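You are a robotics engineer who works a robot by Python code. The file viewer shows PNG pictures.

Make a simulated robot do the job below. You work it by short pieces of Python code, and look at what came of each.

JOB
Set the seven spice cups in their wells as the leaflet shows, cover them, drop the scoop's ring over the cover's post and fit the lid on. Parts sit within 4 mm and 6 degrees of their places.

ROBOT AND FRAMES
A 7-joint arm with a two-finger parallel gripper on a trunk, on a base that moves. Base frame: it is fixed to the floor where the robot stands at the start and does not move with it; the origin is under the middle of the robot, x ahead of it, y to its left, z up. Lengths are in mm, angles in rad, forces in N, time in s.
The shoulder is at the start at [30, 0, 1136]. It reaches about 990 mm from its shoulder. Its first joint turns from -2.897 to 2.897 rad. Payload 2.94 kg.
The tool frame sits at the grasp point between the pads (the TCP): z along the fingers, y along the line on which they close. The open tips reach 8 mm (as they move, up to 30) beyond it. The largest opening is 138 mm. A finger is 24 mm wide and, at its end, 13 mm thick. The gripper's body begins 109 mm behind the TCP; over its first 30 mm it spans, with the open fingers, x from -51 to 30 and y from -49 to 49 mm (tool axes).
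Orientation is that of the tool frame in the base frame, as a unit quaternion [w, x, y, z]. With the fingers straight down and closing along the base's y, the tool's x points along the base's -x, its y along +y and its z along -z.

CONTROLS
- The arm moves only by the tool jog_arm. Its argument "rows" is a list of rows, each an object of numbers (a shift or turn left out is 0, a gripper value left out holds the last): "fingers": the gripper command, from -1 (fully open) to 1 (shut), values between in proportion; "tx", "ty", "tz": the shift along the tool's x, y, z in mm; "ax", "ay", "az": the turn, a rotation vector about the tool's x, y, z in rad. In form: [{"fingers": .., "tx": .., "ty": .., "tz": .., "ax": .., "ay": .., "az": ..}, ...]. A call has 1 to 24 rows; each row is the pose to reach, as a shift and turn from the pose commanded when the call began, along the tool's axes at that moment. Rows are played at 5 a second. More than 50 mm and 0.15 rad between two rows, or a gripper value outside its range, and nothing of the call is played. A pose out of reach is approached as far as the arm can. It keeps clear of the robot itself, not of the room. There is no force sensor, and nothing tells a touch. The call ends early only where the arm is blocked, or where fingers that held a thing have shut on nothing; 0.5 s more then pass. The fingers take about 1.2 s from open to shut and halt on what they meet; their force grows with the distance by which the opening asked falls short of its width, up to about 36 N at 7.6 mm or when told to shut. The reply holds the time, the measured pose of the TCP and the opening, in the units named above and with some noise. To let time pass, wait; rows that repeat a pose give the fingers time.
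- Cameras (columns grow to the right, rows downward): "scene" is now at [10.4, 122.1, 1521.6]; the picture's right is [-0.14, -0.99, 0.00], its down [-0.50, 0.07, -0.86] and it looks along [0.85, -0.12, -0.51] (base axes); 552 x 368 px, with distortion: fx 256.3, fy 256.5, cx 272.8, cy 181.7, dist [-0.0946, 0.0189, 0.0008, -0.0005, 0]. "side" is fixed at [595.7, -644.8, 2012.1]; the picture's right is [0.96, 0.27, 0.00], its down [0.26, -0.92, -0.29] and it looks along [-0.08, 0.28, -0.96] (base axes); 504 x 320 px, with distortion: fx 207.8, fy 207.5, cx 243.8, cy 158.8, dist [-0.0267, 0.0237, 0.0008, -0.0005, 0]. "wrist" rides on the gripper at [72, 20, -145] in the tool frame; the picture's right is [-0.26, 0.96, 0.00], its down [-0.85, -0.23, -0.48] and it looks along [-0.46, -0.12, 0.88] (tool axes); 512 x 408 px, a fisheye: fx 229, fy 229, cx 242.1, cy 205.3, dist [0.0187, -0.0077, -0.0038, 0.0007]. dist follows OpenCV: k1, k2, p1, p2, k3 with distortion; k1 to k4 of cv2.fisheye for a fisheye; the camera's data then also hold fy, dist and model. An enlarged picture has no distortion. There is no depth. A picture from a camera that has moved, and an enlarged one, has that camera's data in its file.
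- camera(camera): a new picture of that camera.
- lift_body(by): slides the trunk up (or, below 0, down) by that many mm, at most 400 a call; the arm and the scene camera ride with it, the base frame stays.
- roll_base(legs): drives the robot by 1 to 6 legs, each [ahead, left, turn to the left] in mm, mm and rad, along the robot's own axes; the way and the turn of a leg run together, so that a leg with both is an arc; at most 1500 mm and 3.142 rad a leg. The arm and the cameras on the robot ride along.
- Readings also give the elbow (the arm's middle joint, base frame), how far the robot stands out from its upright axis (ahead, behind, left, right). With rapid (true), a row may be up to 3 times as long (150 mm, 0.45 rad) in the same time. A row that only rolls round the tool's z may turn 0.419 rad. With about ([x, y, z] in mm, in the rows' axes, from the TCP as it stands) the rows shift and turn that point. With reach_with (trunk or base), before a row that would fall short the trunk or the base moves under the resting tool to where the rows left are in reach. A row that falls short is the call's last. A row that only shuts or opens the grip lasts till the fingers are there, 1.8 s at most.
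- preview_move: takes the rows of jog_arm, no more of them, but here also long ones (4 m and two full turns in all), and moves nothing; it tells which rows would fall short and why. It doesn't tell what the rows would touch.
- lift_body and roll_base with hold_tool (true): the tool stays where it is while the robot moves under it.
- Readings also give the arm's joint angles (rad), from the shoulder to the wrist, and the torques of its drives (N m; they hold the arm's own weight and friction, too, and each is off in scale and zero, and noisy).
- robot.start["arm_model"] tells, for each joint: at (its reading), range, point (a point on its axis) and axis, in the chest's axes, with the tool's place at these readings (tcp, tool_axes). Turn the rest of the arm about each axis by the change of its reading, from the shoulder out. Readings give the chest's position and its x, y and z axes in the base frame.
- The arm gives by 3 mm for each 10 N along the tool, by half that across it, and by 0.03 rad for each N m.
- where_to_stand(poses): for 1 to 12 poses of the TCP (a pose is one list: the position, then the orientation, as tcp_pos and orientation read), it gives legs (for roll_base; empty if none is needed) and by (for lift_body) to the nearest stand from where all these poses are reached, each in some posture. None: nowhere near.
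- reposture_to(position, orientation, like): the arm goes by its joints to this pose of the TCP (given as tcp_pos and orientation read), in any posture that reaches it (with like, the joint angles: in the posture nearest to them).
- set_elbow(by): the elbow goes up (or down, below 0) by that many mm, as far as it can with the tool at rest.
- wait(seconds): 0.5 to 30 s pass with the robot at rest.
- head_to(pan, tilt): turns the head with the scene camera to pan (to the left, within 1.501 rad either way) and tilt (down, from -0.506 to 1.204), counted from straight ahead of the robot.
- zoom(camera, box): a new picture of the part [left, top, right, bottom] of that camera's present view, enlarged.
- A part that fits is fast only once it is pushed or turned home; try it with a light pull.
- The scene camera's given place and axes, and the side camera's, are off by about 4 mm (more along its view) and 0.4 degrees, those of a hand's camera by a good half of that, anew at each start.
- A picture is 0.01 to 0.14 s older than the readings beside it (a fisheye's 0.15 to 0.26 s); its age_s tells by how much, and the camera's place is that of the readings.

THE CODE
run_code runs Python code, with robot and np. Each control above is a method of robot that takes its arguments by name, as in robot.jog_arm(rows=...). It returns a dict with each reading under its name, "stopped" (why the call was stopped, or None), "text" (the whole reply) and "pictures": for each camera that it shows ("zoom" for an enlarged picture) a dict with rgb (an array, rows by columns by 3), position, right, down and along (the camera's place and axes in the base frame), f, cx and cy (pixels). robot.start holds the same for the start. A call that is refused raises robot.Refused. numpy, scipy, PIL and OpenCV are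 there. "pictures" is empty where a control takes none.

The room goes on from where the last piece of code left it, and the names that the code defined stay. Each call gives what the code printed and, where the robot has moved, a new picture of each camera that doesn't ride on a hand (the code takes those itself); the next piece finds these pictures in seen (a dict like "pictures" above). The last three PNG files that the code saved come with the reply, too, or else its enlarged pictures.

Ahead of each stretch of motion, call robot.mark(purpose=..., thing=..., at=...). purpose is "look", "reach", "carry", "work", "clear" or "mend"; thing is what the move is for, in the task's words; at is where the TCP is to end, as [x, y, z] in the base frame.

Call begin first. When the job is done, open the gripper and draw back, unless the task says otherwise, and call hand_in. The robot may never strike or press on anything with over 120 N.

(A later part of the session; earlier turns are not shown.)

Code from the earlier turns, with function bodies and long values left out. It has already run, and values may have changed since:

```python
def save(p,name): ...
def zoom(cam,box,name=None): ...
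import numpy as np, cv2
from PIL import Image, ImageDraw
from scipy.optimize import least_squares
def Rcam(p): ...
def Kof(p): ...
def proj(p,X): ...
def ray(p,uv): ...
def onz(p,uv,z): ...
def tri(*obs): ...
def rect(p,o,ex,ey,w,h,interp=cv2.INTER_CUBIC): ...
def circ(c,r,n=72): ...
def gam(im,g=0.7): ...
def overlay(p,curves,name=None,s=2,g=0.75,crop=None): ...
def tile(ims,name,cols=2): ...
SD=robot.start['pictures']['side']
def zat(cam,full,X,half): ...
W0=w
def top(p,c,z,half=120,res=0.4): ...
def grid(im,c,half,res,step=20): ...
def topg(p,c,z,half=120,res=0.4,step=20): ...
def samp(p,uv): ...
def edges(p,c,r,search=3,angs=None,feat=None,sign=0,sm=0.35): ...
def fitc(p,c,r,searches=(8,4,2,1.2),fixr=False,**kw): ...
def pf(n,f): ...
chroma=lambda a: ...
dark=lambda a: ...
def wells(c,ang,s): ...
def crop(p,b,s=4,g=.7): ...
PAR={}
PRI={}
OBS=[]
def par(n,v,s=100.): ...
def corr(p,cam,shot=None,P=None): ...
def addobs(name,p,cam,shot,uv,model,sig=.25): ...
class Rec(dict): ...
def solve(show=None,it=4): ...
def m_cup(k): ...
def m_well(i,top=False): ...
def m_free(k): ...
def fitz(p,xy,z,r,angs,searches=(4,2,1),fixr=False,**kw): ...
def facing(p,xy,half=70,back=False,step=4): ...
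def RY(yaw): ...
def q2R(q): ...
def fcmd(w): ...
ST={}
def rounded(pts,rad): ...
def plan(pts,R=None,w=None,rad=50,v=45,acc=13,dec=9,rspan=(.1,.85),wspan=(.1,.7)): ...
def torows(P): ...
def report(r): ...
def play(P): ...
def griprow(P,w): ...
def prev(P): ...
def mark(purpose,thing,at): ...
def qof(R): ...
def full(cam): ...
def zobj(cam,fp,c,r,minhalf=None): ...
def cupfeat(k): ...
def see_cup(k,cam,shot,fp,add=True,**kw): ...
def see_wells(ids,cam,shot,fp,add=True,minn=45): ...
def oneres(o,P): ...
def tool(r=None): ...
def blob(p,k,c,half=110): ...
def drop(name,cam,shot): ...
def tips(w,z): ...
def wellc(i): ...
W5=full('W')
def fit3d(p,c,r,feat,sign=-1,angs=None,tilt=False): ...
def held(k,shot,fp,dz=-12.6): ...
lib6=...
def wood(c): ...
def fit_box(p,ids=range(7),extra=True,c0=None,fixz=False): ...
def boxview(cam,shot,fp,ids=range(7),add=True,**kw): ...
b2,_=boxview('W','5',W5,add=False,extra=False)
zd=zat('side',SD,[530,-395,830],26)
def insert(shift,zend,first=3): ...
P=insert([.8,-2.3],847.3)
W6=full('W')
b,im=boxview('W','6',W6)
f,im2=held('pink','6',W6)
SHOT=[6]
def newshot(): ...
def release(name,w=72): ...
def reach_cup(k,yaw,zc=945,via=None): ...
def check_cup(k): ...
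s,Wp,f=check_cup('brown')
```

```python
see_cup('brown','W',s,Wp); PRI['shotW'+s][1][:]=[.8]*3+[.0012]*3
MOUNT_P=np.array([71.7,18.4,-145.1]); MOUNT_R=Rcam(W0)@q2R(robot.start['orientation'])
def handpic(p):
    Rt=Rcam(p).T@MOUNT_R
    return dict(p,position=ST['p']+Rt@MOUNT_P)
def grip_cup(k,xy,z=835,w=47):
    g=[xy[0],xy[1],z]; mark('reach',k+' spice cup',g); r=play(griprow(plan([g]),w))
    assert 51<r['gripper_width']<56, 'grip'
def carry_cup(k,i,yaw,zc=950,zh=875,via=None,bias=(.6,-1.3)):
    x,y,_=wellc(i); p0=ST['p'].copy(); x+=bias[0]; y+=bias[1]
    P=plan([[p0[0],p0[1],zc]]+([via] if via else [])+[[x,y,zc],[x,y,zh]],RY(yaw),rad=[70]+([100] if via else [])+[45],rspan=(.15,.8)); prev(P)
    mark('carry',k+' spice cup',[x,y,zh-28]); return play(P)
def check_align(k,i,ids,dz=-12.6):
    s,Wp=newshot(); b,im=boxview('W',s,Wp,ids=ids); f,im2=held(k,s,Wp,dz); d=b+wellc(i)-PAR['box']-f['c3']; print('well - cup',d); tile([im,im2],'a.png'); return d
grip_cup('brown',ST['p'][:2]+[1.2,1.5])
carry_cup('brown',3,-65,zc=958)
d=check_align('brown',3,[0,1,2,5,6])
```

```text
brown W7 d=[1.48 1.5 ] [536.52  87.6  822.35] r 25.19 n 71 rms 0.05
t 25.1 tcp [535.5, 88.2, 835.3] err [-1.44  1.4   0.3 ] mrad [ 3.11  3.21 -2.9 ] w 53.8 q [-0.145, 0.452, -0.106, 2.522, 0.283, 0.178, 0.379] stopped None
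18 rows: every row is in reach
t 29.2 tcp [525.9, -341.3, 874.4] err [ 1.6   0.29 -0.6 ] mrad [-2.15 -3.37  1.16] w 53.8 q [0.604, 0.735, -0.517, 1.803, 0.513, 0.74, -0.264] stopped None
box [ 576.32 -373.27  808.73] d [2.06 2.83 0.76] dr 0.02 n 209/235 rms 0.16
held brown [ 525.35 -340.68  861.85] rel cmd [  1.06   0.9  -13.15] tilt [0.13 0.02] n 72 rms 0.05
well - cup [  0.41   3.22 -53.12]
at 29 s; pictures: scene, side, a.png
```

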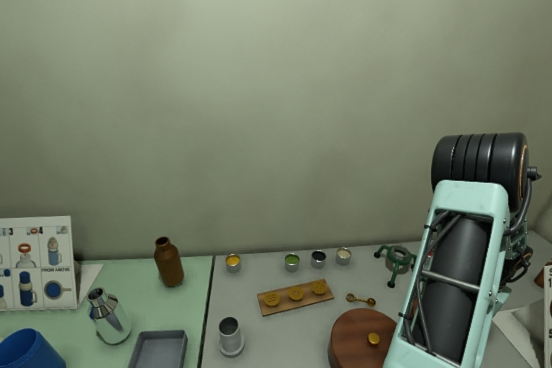

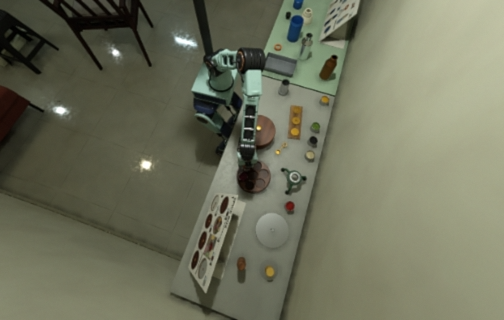

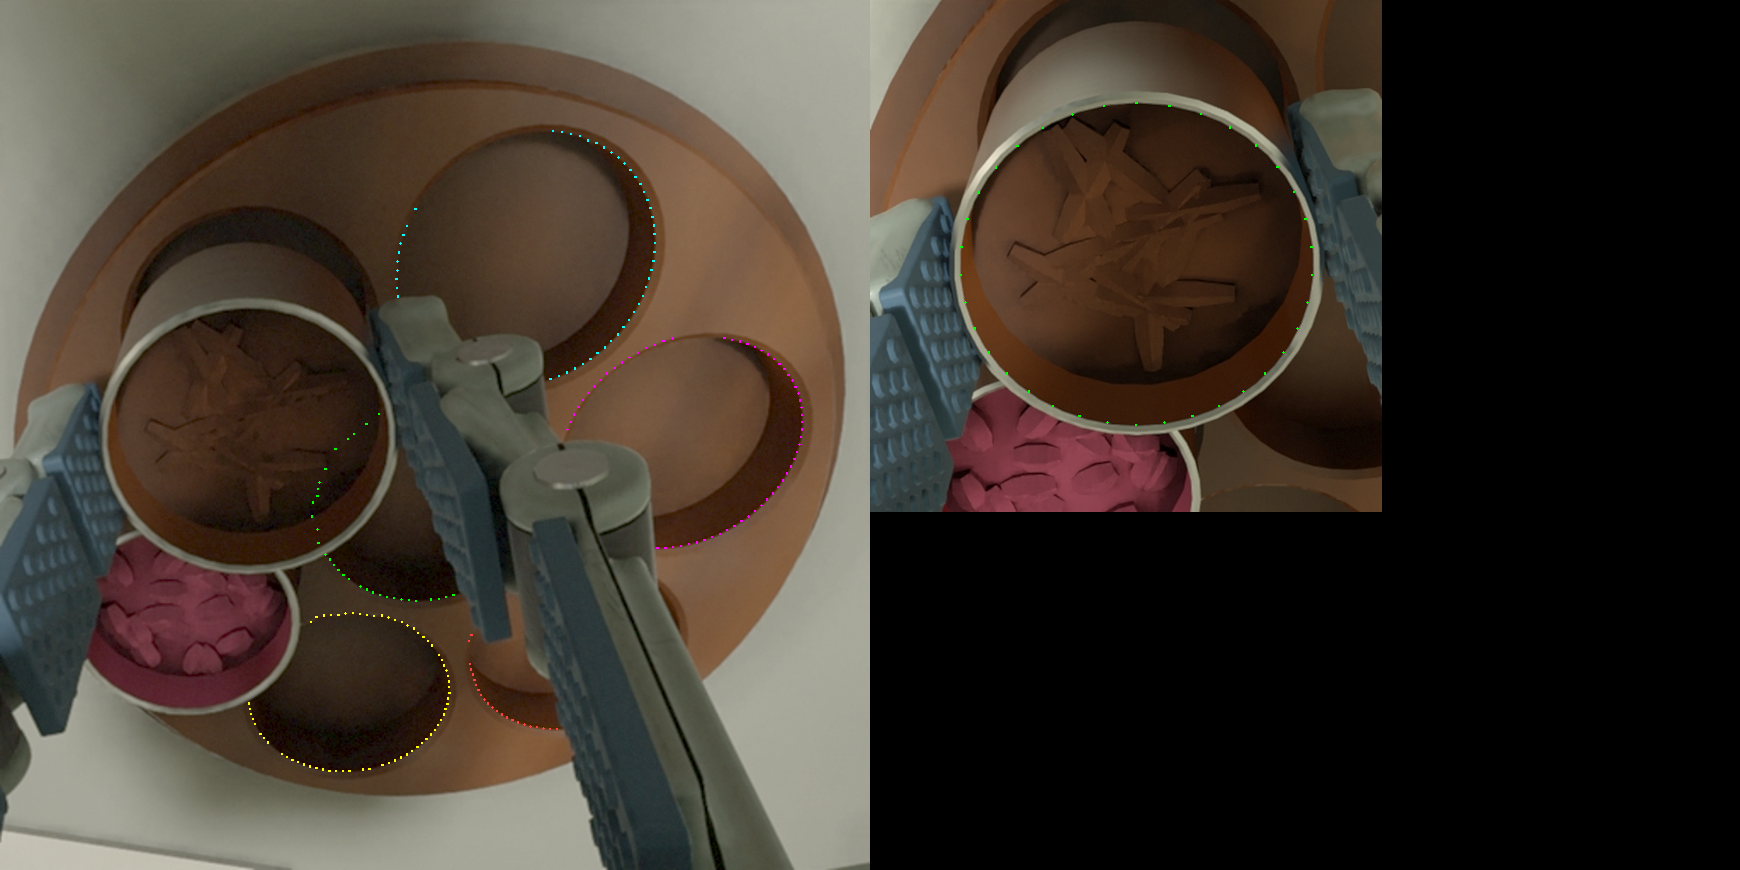

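```python
def side_box(ids):
    z=zobj('D',SD,PAR['box'],105); p=corr(z,'D'); out=[]
    for i in ids:
        c,r=m_well(i,True)(PAR); f=fitc(p,c,r,searches=(2,1,.8)); out.append(np.r_[f['c'][:2]-c[:2],f['n']])
    print('side: wells',list(ids),np.array(out).tolist() and np.array(out)); return z
r=robot.wait(seconds=.5); report(r)
d=check_align('brown',3,[0,1,2,3,5,6]); z=side_box([1,5,6]); crop(z,[130,40,390,280],3,.6).save('b.png')
solve(show=['camW','box','pitch','rin','rwell','zrim','boxang']+[k for k in PAR if k.startswith('shotW')])
```

```text
t 29.7 tcp [525.8, -341.3, 874.6] err [ 1.5   0.29 -0.4 ] mrad [-2.15 -3.37  1.16] w 53.8 q [0.604, 0.735, -0.517, 1.801, 0.513, 0.74, -0.264] stopped None
box [ 576.02 -372.8   809.73] d [1.76 3.3  1.76] dr 0.22 n 253/296 rms 0.24
held brown [ 525.28 -340.81  861.9 ] rel cmd [  0.98   0.77 -13.1 ] tilt [ 0.2 -0. ] n 72 rms 0.06
well - cup [  0.18   3.83 -52.18]
side: wells [1, 5, 6] [[-0.17 -0.02 72.  ]
 [-0.07  0.01 58.  ]
 [-0.13  0.04 64.  ]]
camW [ 0.33  3.03  1.81  2.26 -6.7  -1.32] +- [0.62 1.01 1.72 0.79 0.82 0.89]
zrim [821.47] +- [1.94]
rin [25.12] +- [0.08]
box [ 577.26 -376.16  807.21] +- [0.62 0.6  1.92]
boxang [-5.31] +- [0.06]
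pitch [61.93] +- [0.07]
rwell [27.87 29.11] +- [0.05 0.13]
shotW0 [-0.28  0.23 -0.3  -0.94 -0.49  0.64] +- [0.35 0.34 0.36 0.62 0.63 0.62]
shotW1 [ 0.19  0.7  -0.24 -0.08  0.23 -0.97] +- [0.32 0.31 0.31 0.62 0.62 0.58]
shotW2 [-0.41  0.15 -0.44  0.07 -0.73 -0.41] +- [0.7  0.62 0.61 1.44 1.38 1.4 ]
shotW3 [-0.09 -0.84  1.24  0.66  0.28  0.43] +- [0.6  0.54 0.54 1.35 1.22 1.02]
shotW5 [ 1.16 -1.41 -0.48  0.59  0.6  -0.19] +- [0.42 0.41 0.44 1.08 1.09 0.98]
shotW6 [ 0.37 -0.59  0.46  0.31  0.18 -0.17] +- [0.42 0.4  0.43 1.07 1.1  0.96]
shotW7 [-0.46 -0.3  -0.05  0.14 -0.21 -0.03] +- [0.48 0.47 0.77 1.16 1.16 1.2 ]
shotW8 [-0.2  -0.17  0.25  0.21 -0.3   0.65] +- [0.55 0.52 0.49 1.11 1.12 1.03]
shotW9 [ 0.05  0.06  1.3   0.92 -0.48  0.24] +- [0.55 0.52 0.46 1.08 1.11 0.99]
worst [(0.42, 'cream', 'S', '0'), (0.4, 'yellow', 'D', '0'), (0.36, 'brown', 'D', '0'), (0.35, 'green', 'D', '0')]
at 30 s; pictures: scene, side, a.png, b.png
```

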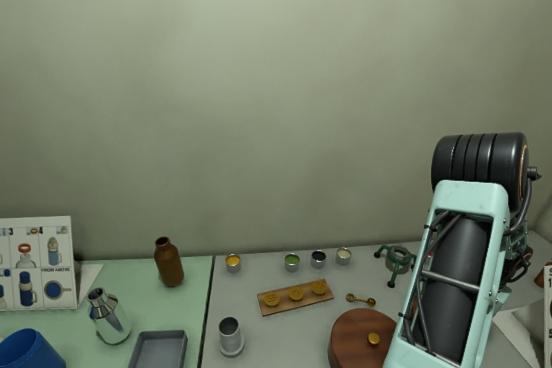

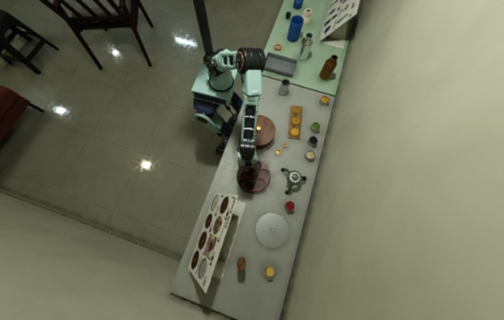

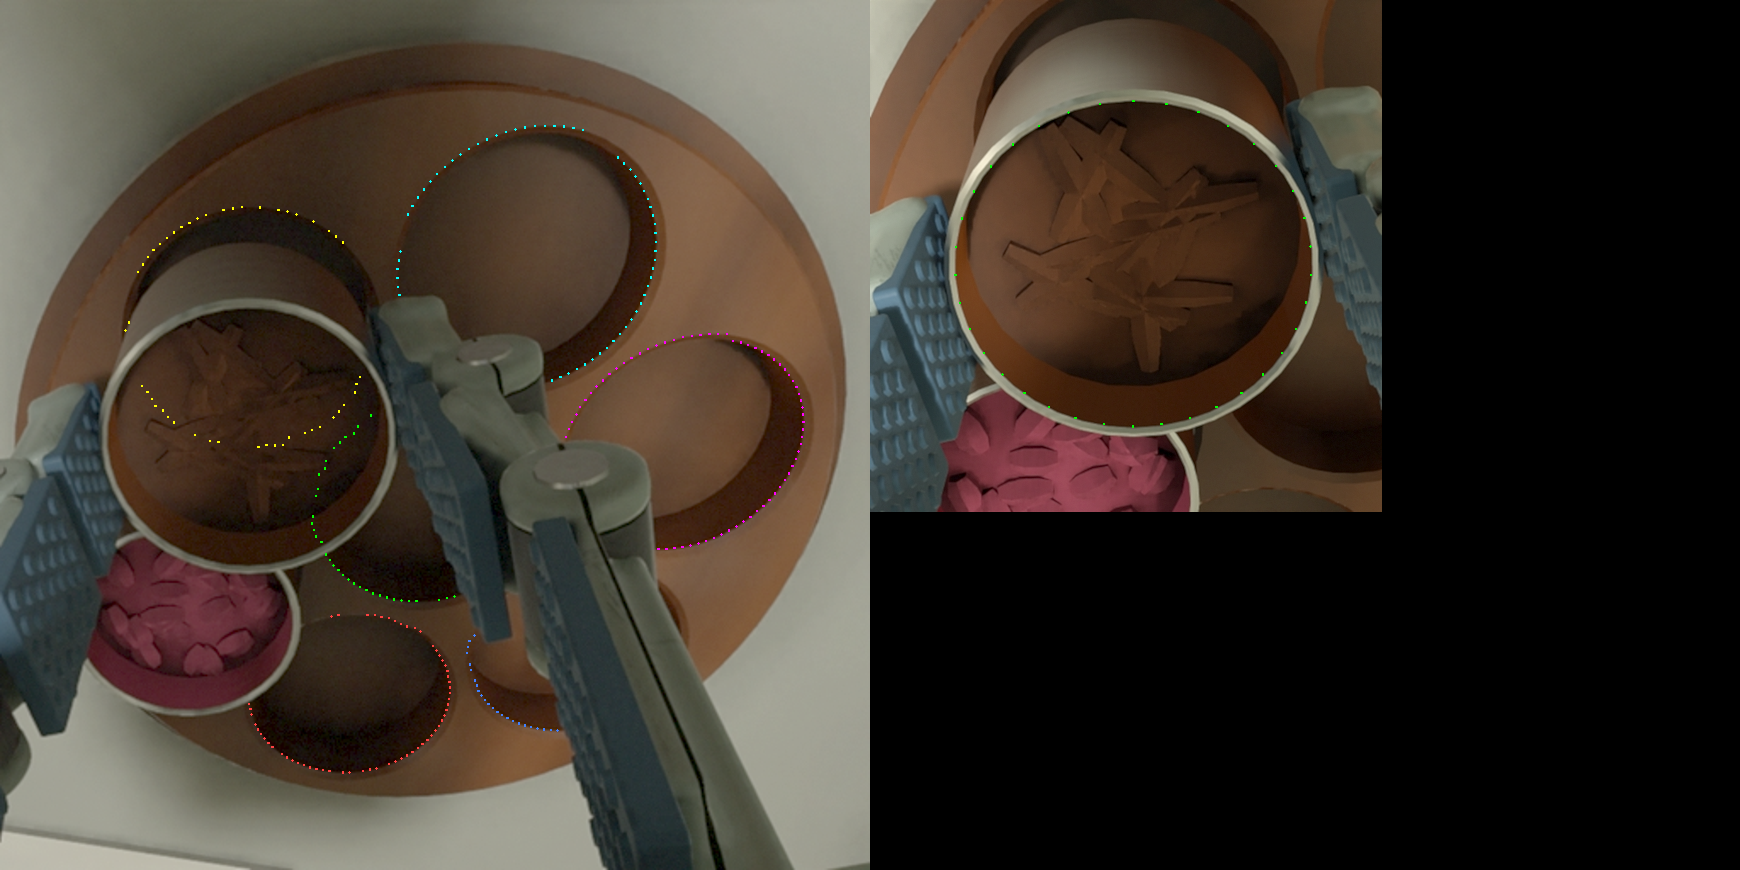

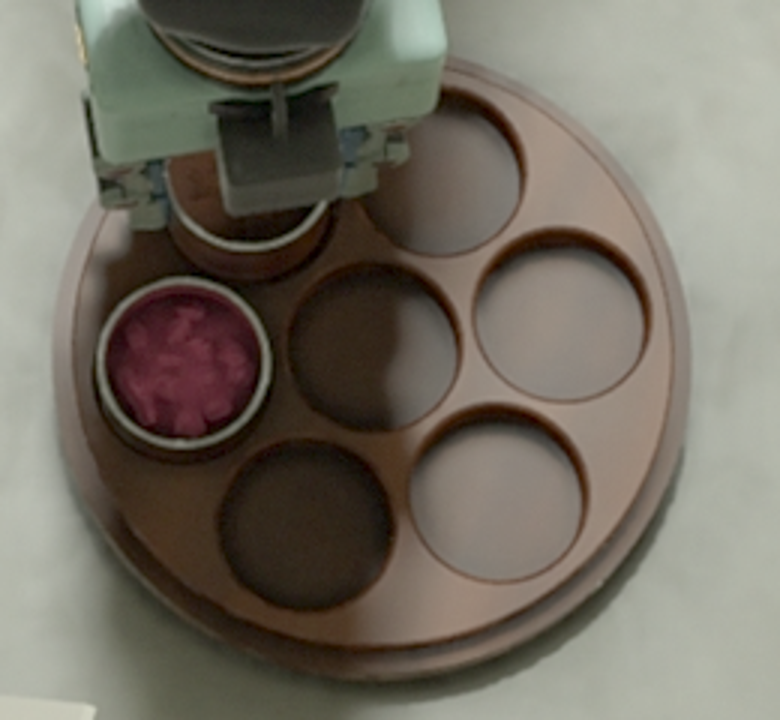

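```python
OBS[:]=[o for o in OBS if (o[2],o[3])!=('W','9')]
def fit_box(p,ids=range(7),extra=True,c0=None,fixz=False,hide=None):
    b=PAR['box'].copy() if c0 is None else np.array(c0,float); o=np.array(p['position']); rw=PAR['rwell'][0]
    M=[]; A=np.arange(0,360,4); N=np.c_[np.cos(np.radians(A)),np.sin(np.radians(A))]
    for i in ids:
        c=wellc(i); t=(((c[:2]+rw*N)-o[:2])*N).sum(1)/(o[2]-c[2])
        M.append((c-PAR['box'],rw,A[t>.12],True))
        if ((t<-.02)&(t>-.6)).any(): M.append((c-PAR['box']+[0,0,1.5],rw+1.5,A[(t<-.02)&(t>-.6)],False))
    for s in (3.5,2,1.,.6):
        E=[]
        for d,r,a,isw in M:
            if (not isw and s>1) or len(a)==0: continue
            uv,P=edges(p,b+d,r,s,angs=a,sm=.25); n=(P-(b+d))/r
            if len(uv)==0: continue
            ok=wood(samp(p,proj(p,P+2*n))+1)&wood(samp(p,proj(p,P-2*n))+1)
            ok&=np.hypot(*(onz(p,uv,ST['p'][2]-13)-ST['p'])[:,:2].T)>31
            if ok.sum()>2: E.append((d,r,uv[ok],isw))
        def res(x):
            out=[]
            for d,r,uv,isw in E:
                c=x[:3]+d; X=onz(p,uv,c[2]); out.append((np.hypot(*(X-c)[:,:2].T)-r-x[3])*(1 if isw else .6))
            return np.r_[np.concatenate(out),x[3]*2,(x[2]-PAR['box'][2])*(20 if fixz else .02)]
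        sol=least_squares(res,np.r_[b,0],loss='cauchy',f_scale=max(.2,s/5)); b=sol.x[:3]
    ok=np.abs(sol.fun)<.5; print('box',b,'d',b-PAR['box'],'dr %.2f n %d/%d rms %.2f'%(sol.x[3],ok.sum(),len(ok),np.sqrt(np.mean(sol.fun[ok]**2))))
    return b,E
solve(show=['camW','box','zrim'])
d=check_align('brown',3,[0,1,2,3,5,6])
assert np.linalg.norm(d[:2]-[.3,3.1])<1
r=play(insert(d,847.5)); d=check_align('brown',3,[0,1,2,5,6])
```

```text
camW [-0.1   2.8   1.51  1.96 -6.51 -1.31] +- [0.74 1.05 1.75 0.81 0.84 0.9 ]
zrim [821.5] +- [1.95]
box [ 576.96 -376.49  807.18] +- [0.75 0.73 1.92]
worst [(0.42, 'cream', 'S', '0'), (0.4, 'yellow', 'D', '0'), (0.37, 'brown', 'D', '0'), (0.35, 'green', 'D', '0')]
box [ 577.29 -376.16  808.02] d [0.33 0.34 0.84] dr -0.05 n 249/249 rms 0.11
held brown [ 526.09 -343.4   860.91] rel cmd [  1.79  -1.81 -14.09] tilt [0.15 0.03] n 72 rms 0.07
well - cup [  0.65   3.05 -52.89]
t 31.3 tcp [525.9, -337.9, 848.6] err [0.96 0.64 1.1 ] mrad [-3.83 -2.3   1.16] w 53.8 q [0.607, 0.782, -0.503, 1.815, 0.565, 0.686, -0.3] stopped None
box [ 577.2  -375.94  806.29] d [ 0.24  0.55 -0.9 ] dr -0.06 n 213/213 rms 0.12
held brown [ 525.81 -340.07  833.18] rel cmd [  0.87  -1.53 -14.32] tilt [ 0.08 -0.17] n 72 rms 0.04
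well - cup [  0.83  -0.06 -26.9 ]
at 31 s; pictures: scene, side, a.png
```

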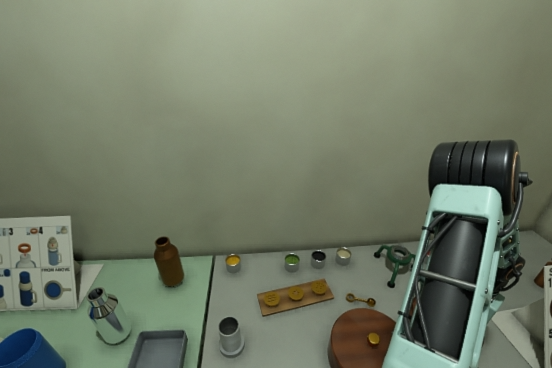

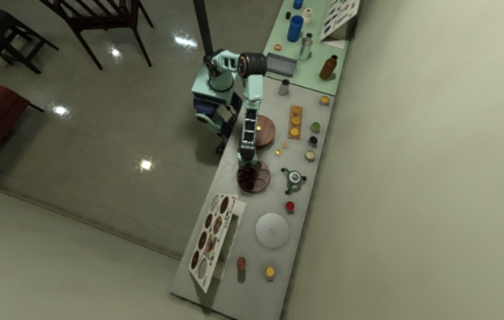

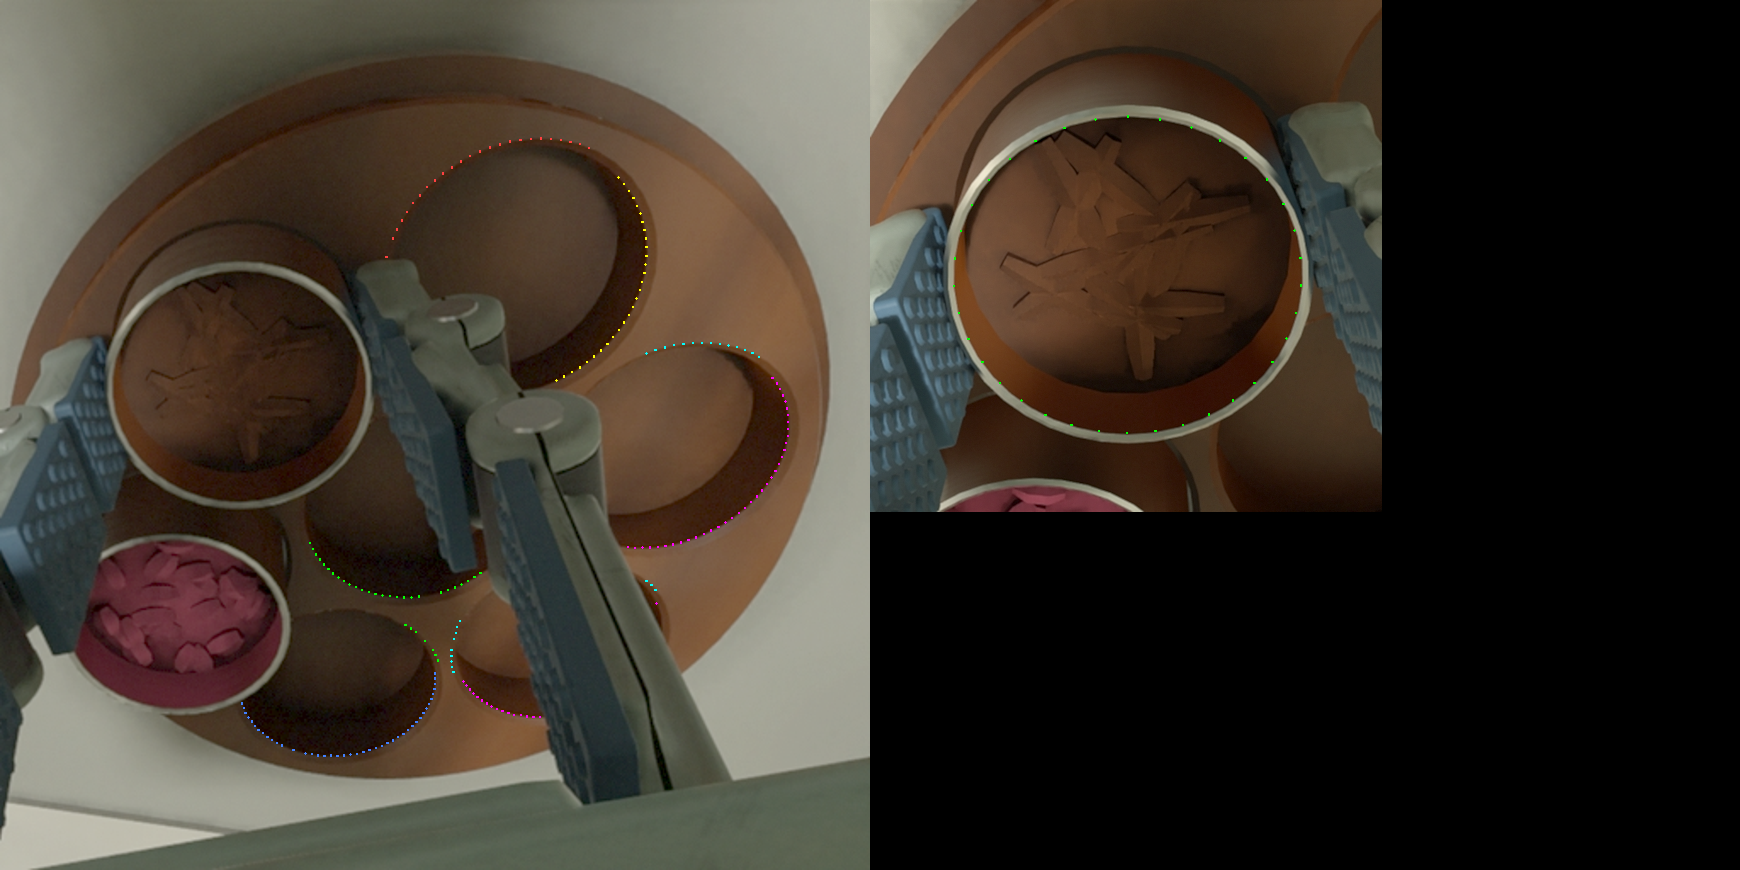

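```python
solve(show=['camW','box','zrim','yellow'])
def reach_cup(k,yaw,zc=935,via=None,w=None):
    x,y=PAR[k]; p0=ST['p'].copy()
    P=plan([[p0[0],p0[1],zc]]+([via] if via else [])+[[x,y,zc],[x,y,864]],RY(yaw),w=w,rad=50,rspan=(.2,.7),wspan=(.3,1)); prev(P)
    mark('reach',k+' spice cup',[x,y,835]); return play(P)
see_cup('yellow','D','x',SD,add=False)
release('brown spice cup'); r=reach_cup('yellow',-5); print(r['stands out'],r['robot x, y, heading'])
s,Wp,f=check_cup('yellow')
```

```text
camW [-0.02  3.03  1.74  2.05 -6.56 -1.23] +- [0.57 0.99 1.7  0.79 0.83 0.89]
zrim [821.36] +- [1.94]
box [ 577.25 -376.52  807.05] +- [0.56 0.55 1.92]
yellow [904.97 243.47] +- [0.88 0.86]
worst [(0.42, 'cream', 'S', '0'), (0.4, 'yellow', 'D', '0'), (0.36, 'green', 'D', '0'), (0.36, 'brown', 'D', '0')]
yellow Dx d=[-0.14  0.27] [904.82 243.74 821.36] r 24.99 n 51 rms 0.39
t 32.1 tcp [525.0, -336.4, 846.4] err [ 0.06  2.14 -1.1 ] mrad [ 5.06 -3.22  1.16] w 72.0 q [0.613, 0.784, -0.501, 1.812, 0.567, 0.696, -0.304] stopped None
23 rows: every row is in reach
t 37.3 tcp [906.1, 246.2, 863.1] err [ 1.13  2.73 -0.9 ] mrad [ 4.   -0.17 -0.76] w 72.0 q [-0.354, 1.147, -0.236, 0.883, 0.241, 1.134, 0.239] stopped None
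[731.0, 283.0, 283.0, 283.0] [223.6, 77.0, -0.0]
cam vs cmd [  71.33   19.39 -144.4 ]
yellow [904.54 244.18 820.92] d [-0.43  0.71 -0.44] rel cmd [ -0.43   0.71 -43.08] n 72 rms 0.04
yellow D12 d=[-0.03  0.65] [904.93 244.12 821.36] r 24.55 n 53 rms 0.33
at 37 s; pictures: scene, side, w.png, a.png
```

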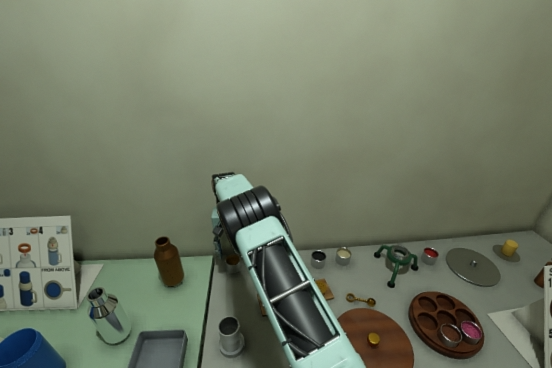

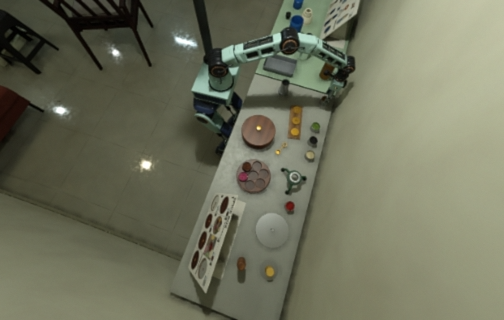

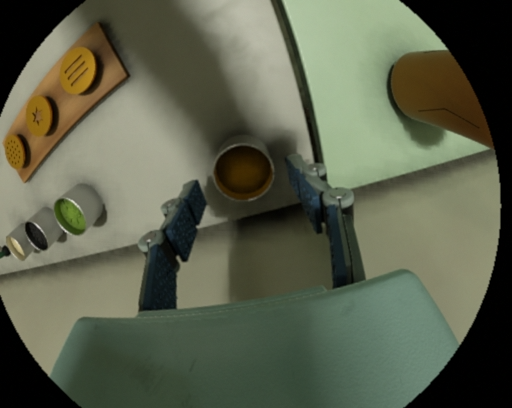

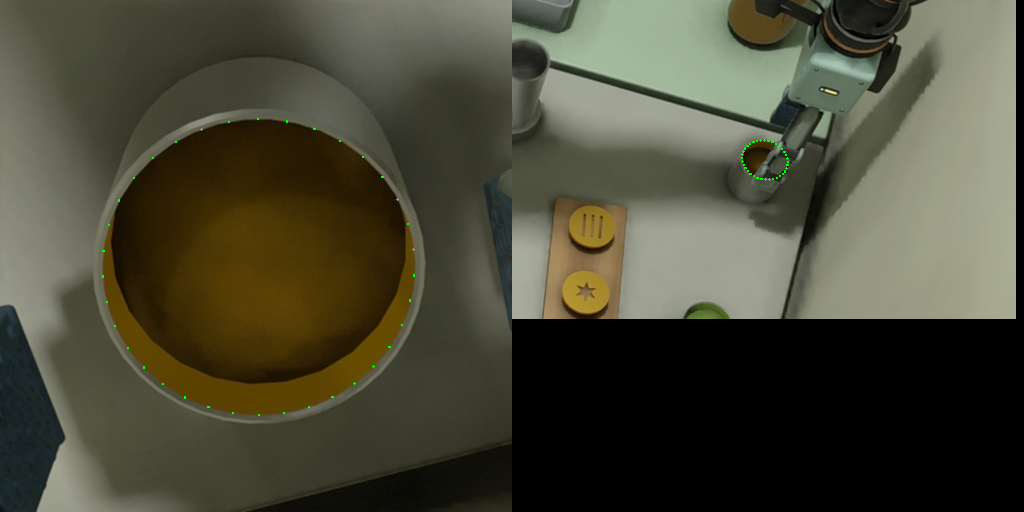

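```python
z=side_box([0,1,2,5,6])
grip_cup('yellow',ST['p'][:2]+[-.4,0])
carry_cup('yellow',2,-5,zc=940,bias=(0,-.8))
d=check_align('yellow',2,[0,1,2,5,6])
```

```text
side: wells [0, 1, 2, 5, 6] [[-0.11 -0.12 67.  ]
 [-0.17 -0.06 72.  ]
 [-0.12 -0.09 72.  ]
 [-0.1  -0.11 65.  ]
 [-0.17  0.01 72.  ]]
t 39.4 tcp [904.3, 246.7, 835.5] err [-0.27  3.23  0.5 ] mrad [ 4.08  1.82 -0.76] w 53.1 q [-0.354, 1.185, -0.229, 0.888, 0.244, 1.089, 0.239] stopped None
22 rows: every row is in reach
t 44.2 tcp [583.3, -314.7, 873.0] err [ 0.32  0.94 -2.  ] mrad [-2.    0.09  1.23] w 53.1 q [0.635, 0.714, -0.312, 1.751, 0.309, 0.724, -1.025] stopped None
box [ 578.74 -375.08  804.61] d [ 1.48  1.44 -2.43] dr -0.00 n 166/166 rms 0.08
held yellow [ 583.97 -313.97  858.57] rel cmd [  0.99   1.67 -16.43] tilt [-0.13  0.31] n 72 rms 0.04
well - cup [  0.49   0.57 -53.95]
at 44 s; pictures: scene, side, a.png
```

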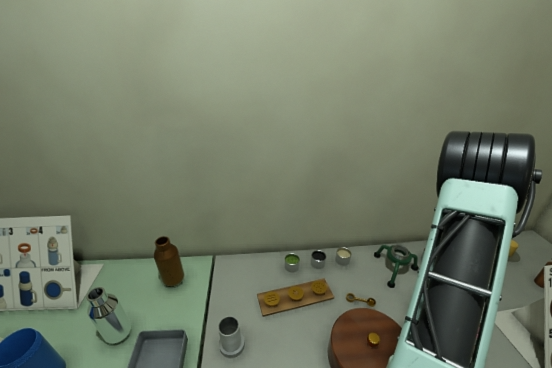

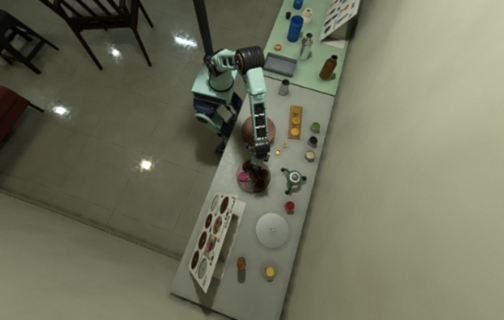

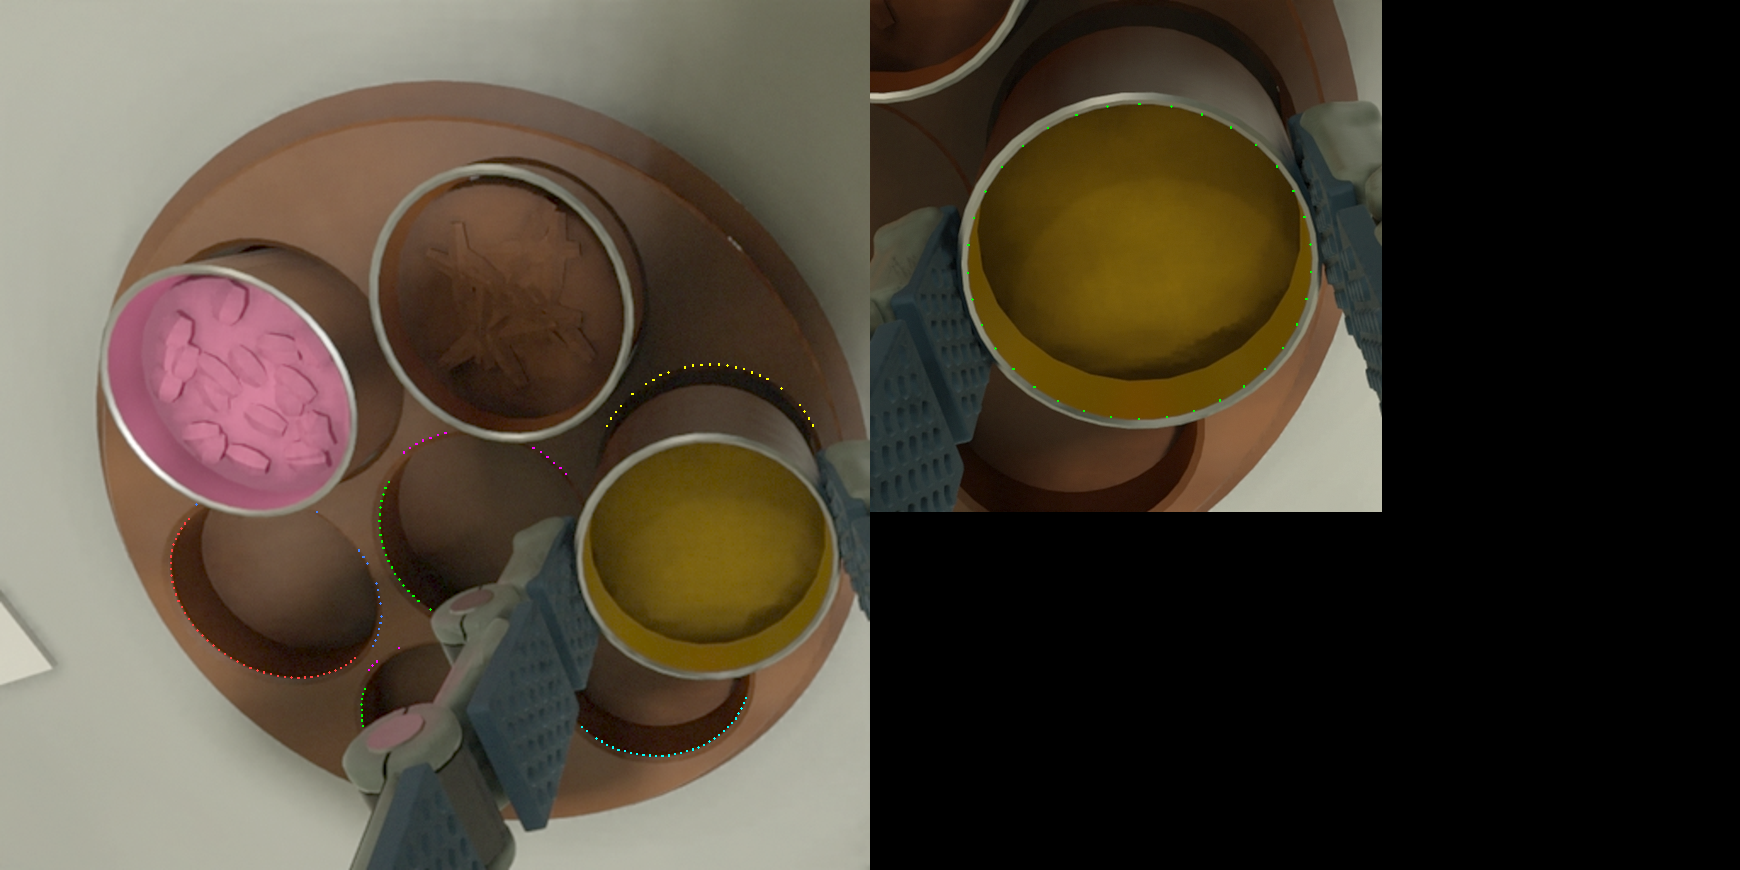

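```python
def seat(k,i,d,ids):
    play(insert(d[:2]*.8,ST['p'][2]+d[2]+26.3)); e=check_align(k,i,ids)
    assert abs(e[2]+26.3)<1.6 and np.linalg.norm(e[:2])<1.8,'not seated'
    Image.open('a.png').save('seat.png')
seat('yellow',2,d,[0,1,5,6]); solve(show=['camW','box','zrim'])
see_cup('black','D','x',SD,add=False)
release('yellow spice cup'); r=reach_cup('black',-5,zc=925)
s,Wp,f=check_cup('black')
```

```text
t 45.7 tcp [583.0, -313.4, 849.3] err [-0.37  1.78  1.95] mrad [-2.    0.09  1.23] w 53.1 q [0.651, 0.766, -0.291, 1.745, 0.325, 0.677, -1.035] stopped None
box [ 577.77 -375.78  806.84] d [ 0.52  0.74 -0.2 ] dr -0.01 n 160/160 rms 0.08
held yellow [ 584.78 -314.    834.22] rel cmd [  1.41   1.18 -13.13] tilt [-0.06  0.21] n 72 rms 0.04
well - cup [ -1.28  -0.1  -27.37]
camW [-0.08  2.87  1.42  2.06 -6.46 -1.55] +- [0.55 0.99 1.7  0.78 0.81 0.87]
zrim [821.43] +- [1.94]
box [ 577.24 -376.25  807.04] +- [0.54 0.53 1.91]
worst [(0.43, 'cream', 'S', '0'), (0.39, 'yellow', 'D', '0'), (0.36, 'green', 'D', '0'), (0.36, 'brown', 'D', '0')]
black Dx d=[-0.36 -0.25] [877.16 -66.5  821.43] r 24.76 n 72 rms 0.16
t 46.5 tcp [583.6, -313.4, 846.8] err [ 0.23  1.78 -0.55] mrad [ 0.   -0.    1.23] w 71.8 q [0.653, 0.768, -0.29, 1.747, 0.325, 0.675, -1.035] stopped None
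15 rows: every row is in reach
t 50.0 tcp [877.0, -65.6, 864.3] err [-0.52  0.65  0.3 ] mrad [0.09 2.   1.23] w 71.8 q [0.075, 1.031, -0.278, 1.131, 0.281, 1.016, -0.286] stopped None
cam vs cmd [  71.6    19.68 -144.9 ]
black [878.24 -65.72 821.26] d [ 0.72  0.53 -0.18] rel cmd [  0.72   0.53 -42.74] n 72 rms 0.03
black D15 d=[-0.04 -0.22] [877.48 -66.47 821.43] r 24.89 n 49 rms 0.30
at 50 s; pictures: scene, side, seat.png, w.png, a.png
```

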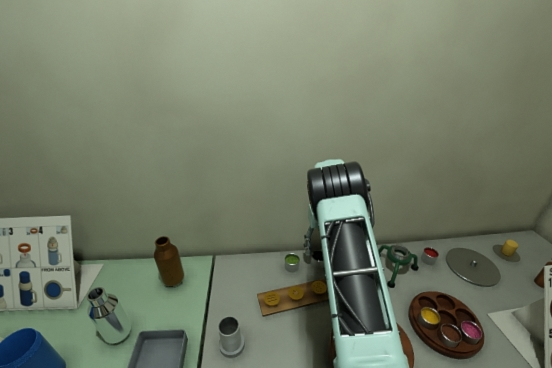

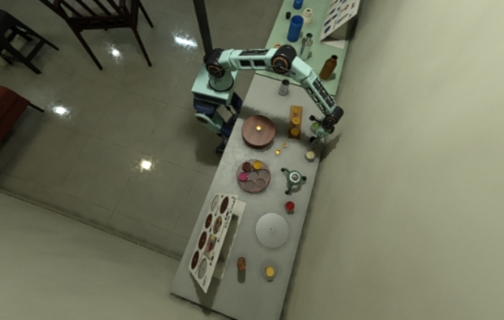

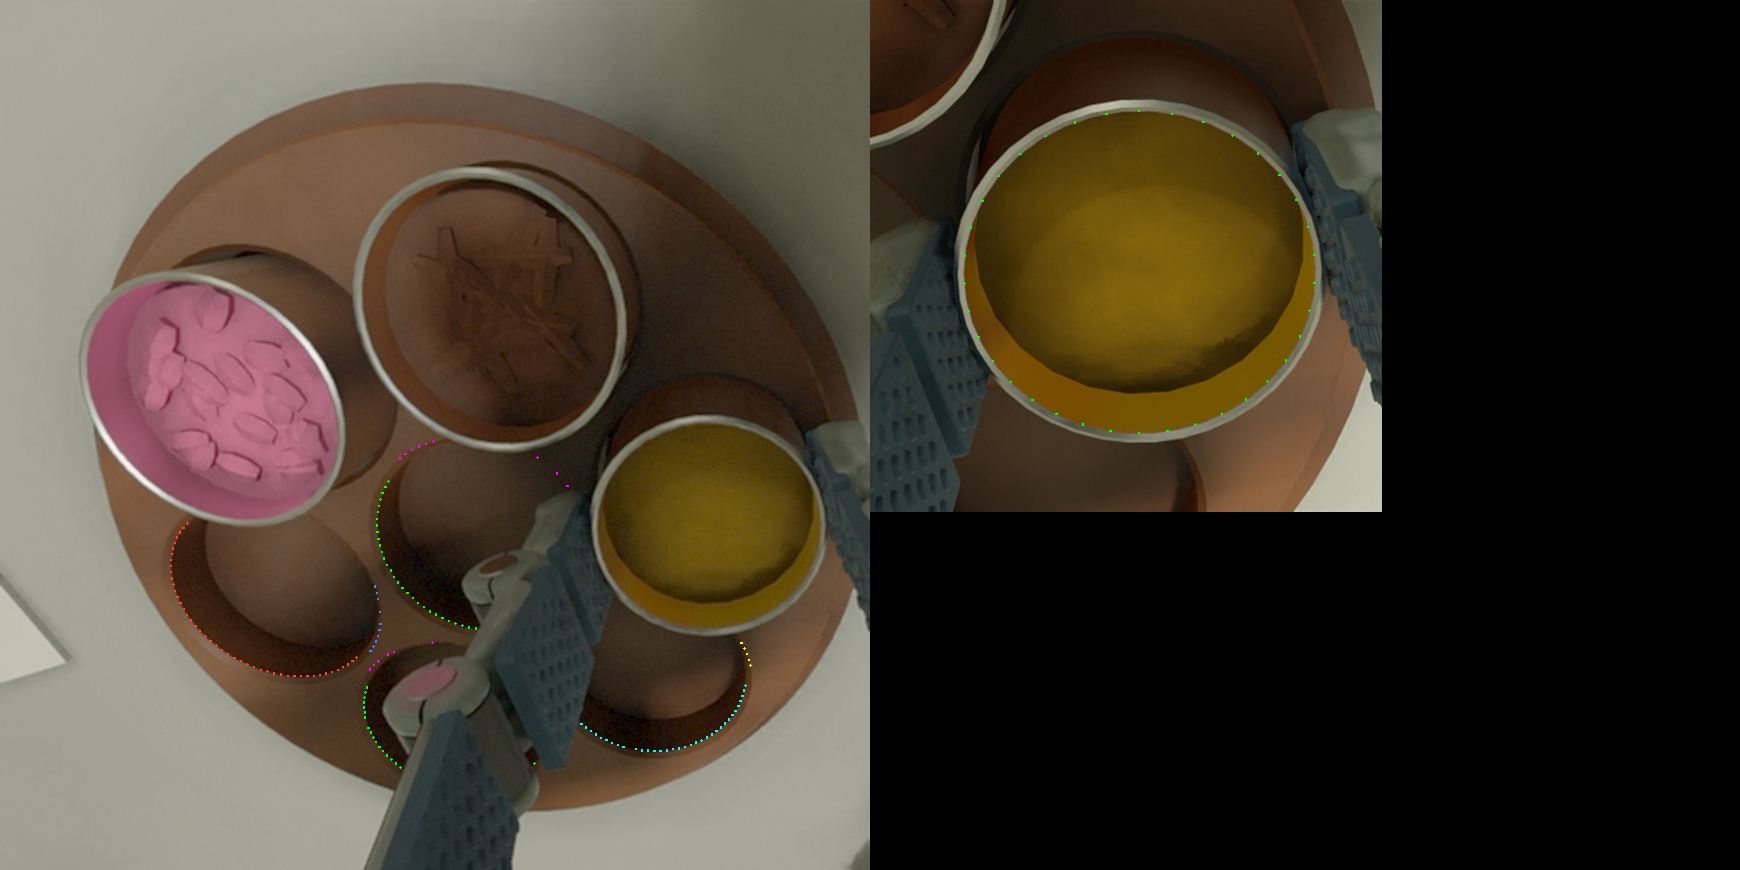

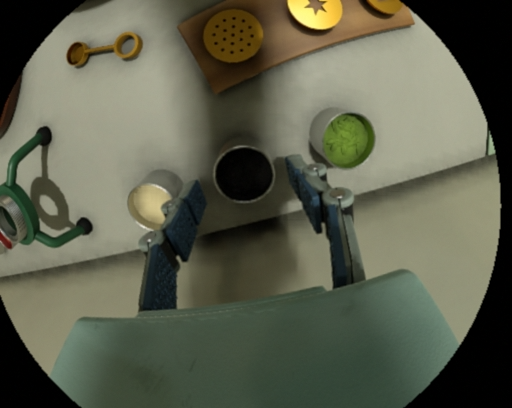

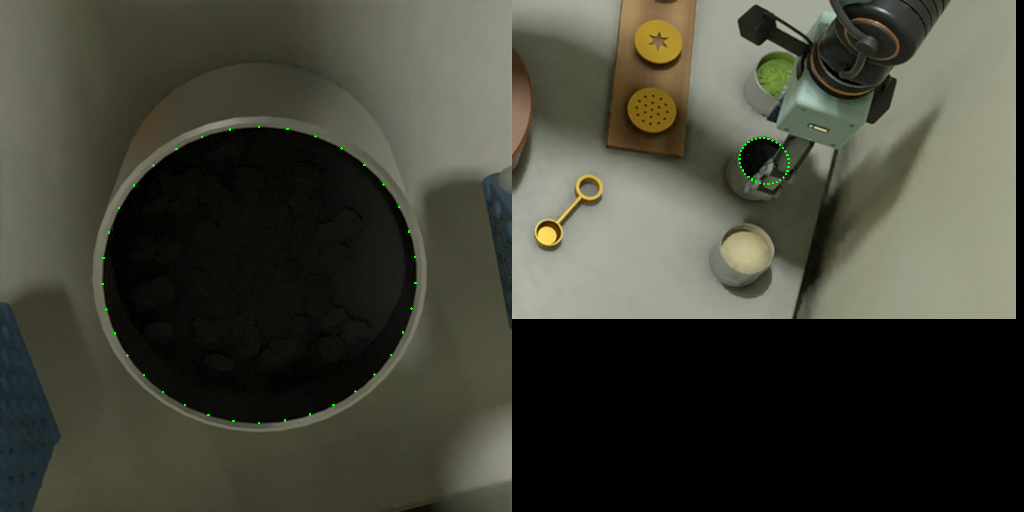

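```python
for k in ('black','green'): see_cup(k,'W',s,Wp)
PRI['shotW'+s][1][:]=[.8]*3+[.0012]*3
zsc=zobj('W',Wp,[701,-158,790],52); zsc_shot=s; crop(zsc,[0,0,512,512],2).save('scoop.png')
grip_cup('black',ST['p'][:2]+[.5,-.3])
carry_cup('black',1,-5,zc=935,bias=(-.3,-.5))
d=check_align('black',1,[0,1,5,6])
```

```text
black W15 d=[0.65 0.56] [878.17 -65.69 821.43] r 25.37 n 72 rms 0.03
green W15 d=[0.49 0.47] [877.77  33.74 821.43] r 25.48 n 72 rms 0.09
t 52.0 tcp [877.5, -64.0, 834.2] err [-0.52  2.55 -0.8 ] mrad [ 0.   -0.    1.23] w 53.4 q [0.082, 1.079, -0.267, 1.124, 0.286, 0.974, -0.29] stopped None
16 rows: every row is in reach
t 55.5 tcp [633.6, -350.4, 872.3] err [ 0.38  0.44 -2.7 ] mrad [-3.91  2.17  1.23] w 54.1 q [0.635, 0.843, -0.314, 1.497, 0.309, 0.85, -0.969] stopped None
box [ 577.02 -376.38  805.4 ] d [-0.22 -0.13 -1.64] dr -0.06 n 195/195 rms 0.08
held black [ 632.66 -349.43  860.85] rel cmd [ -0.56   1.41 -14.15] tilt [-0.06  0.12] n 72 rms 0.03
well - cup [  0.64  -1.04 -55.45]
at 56 s; pictures: scene, side, scoop.png, a.png
```

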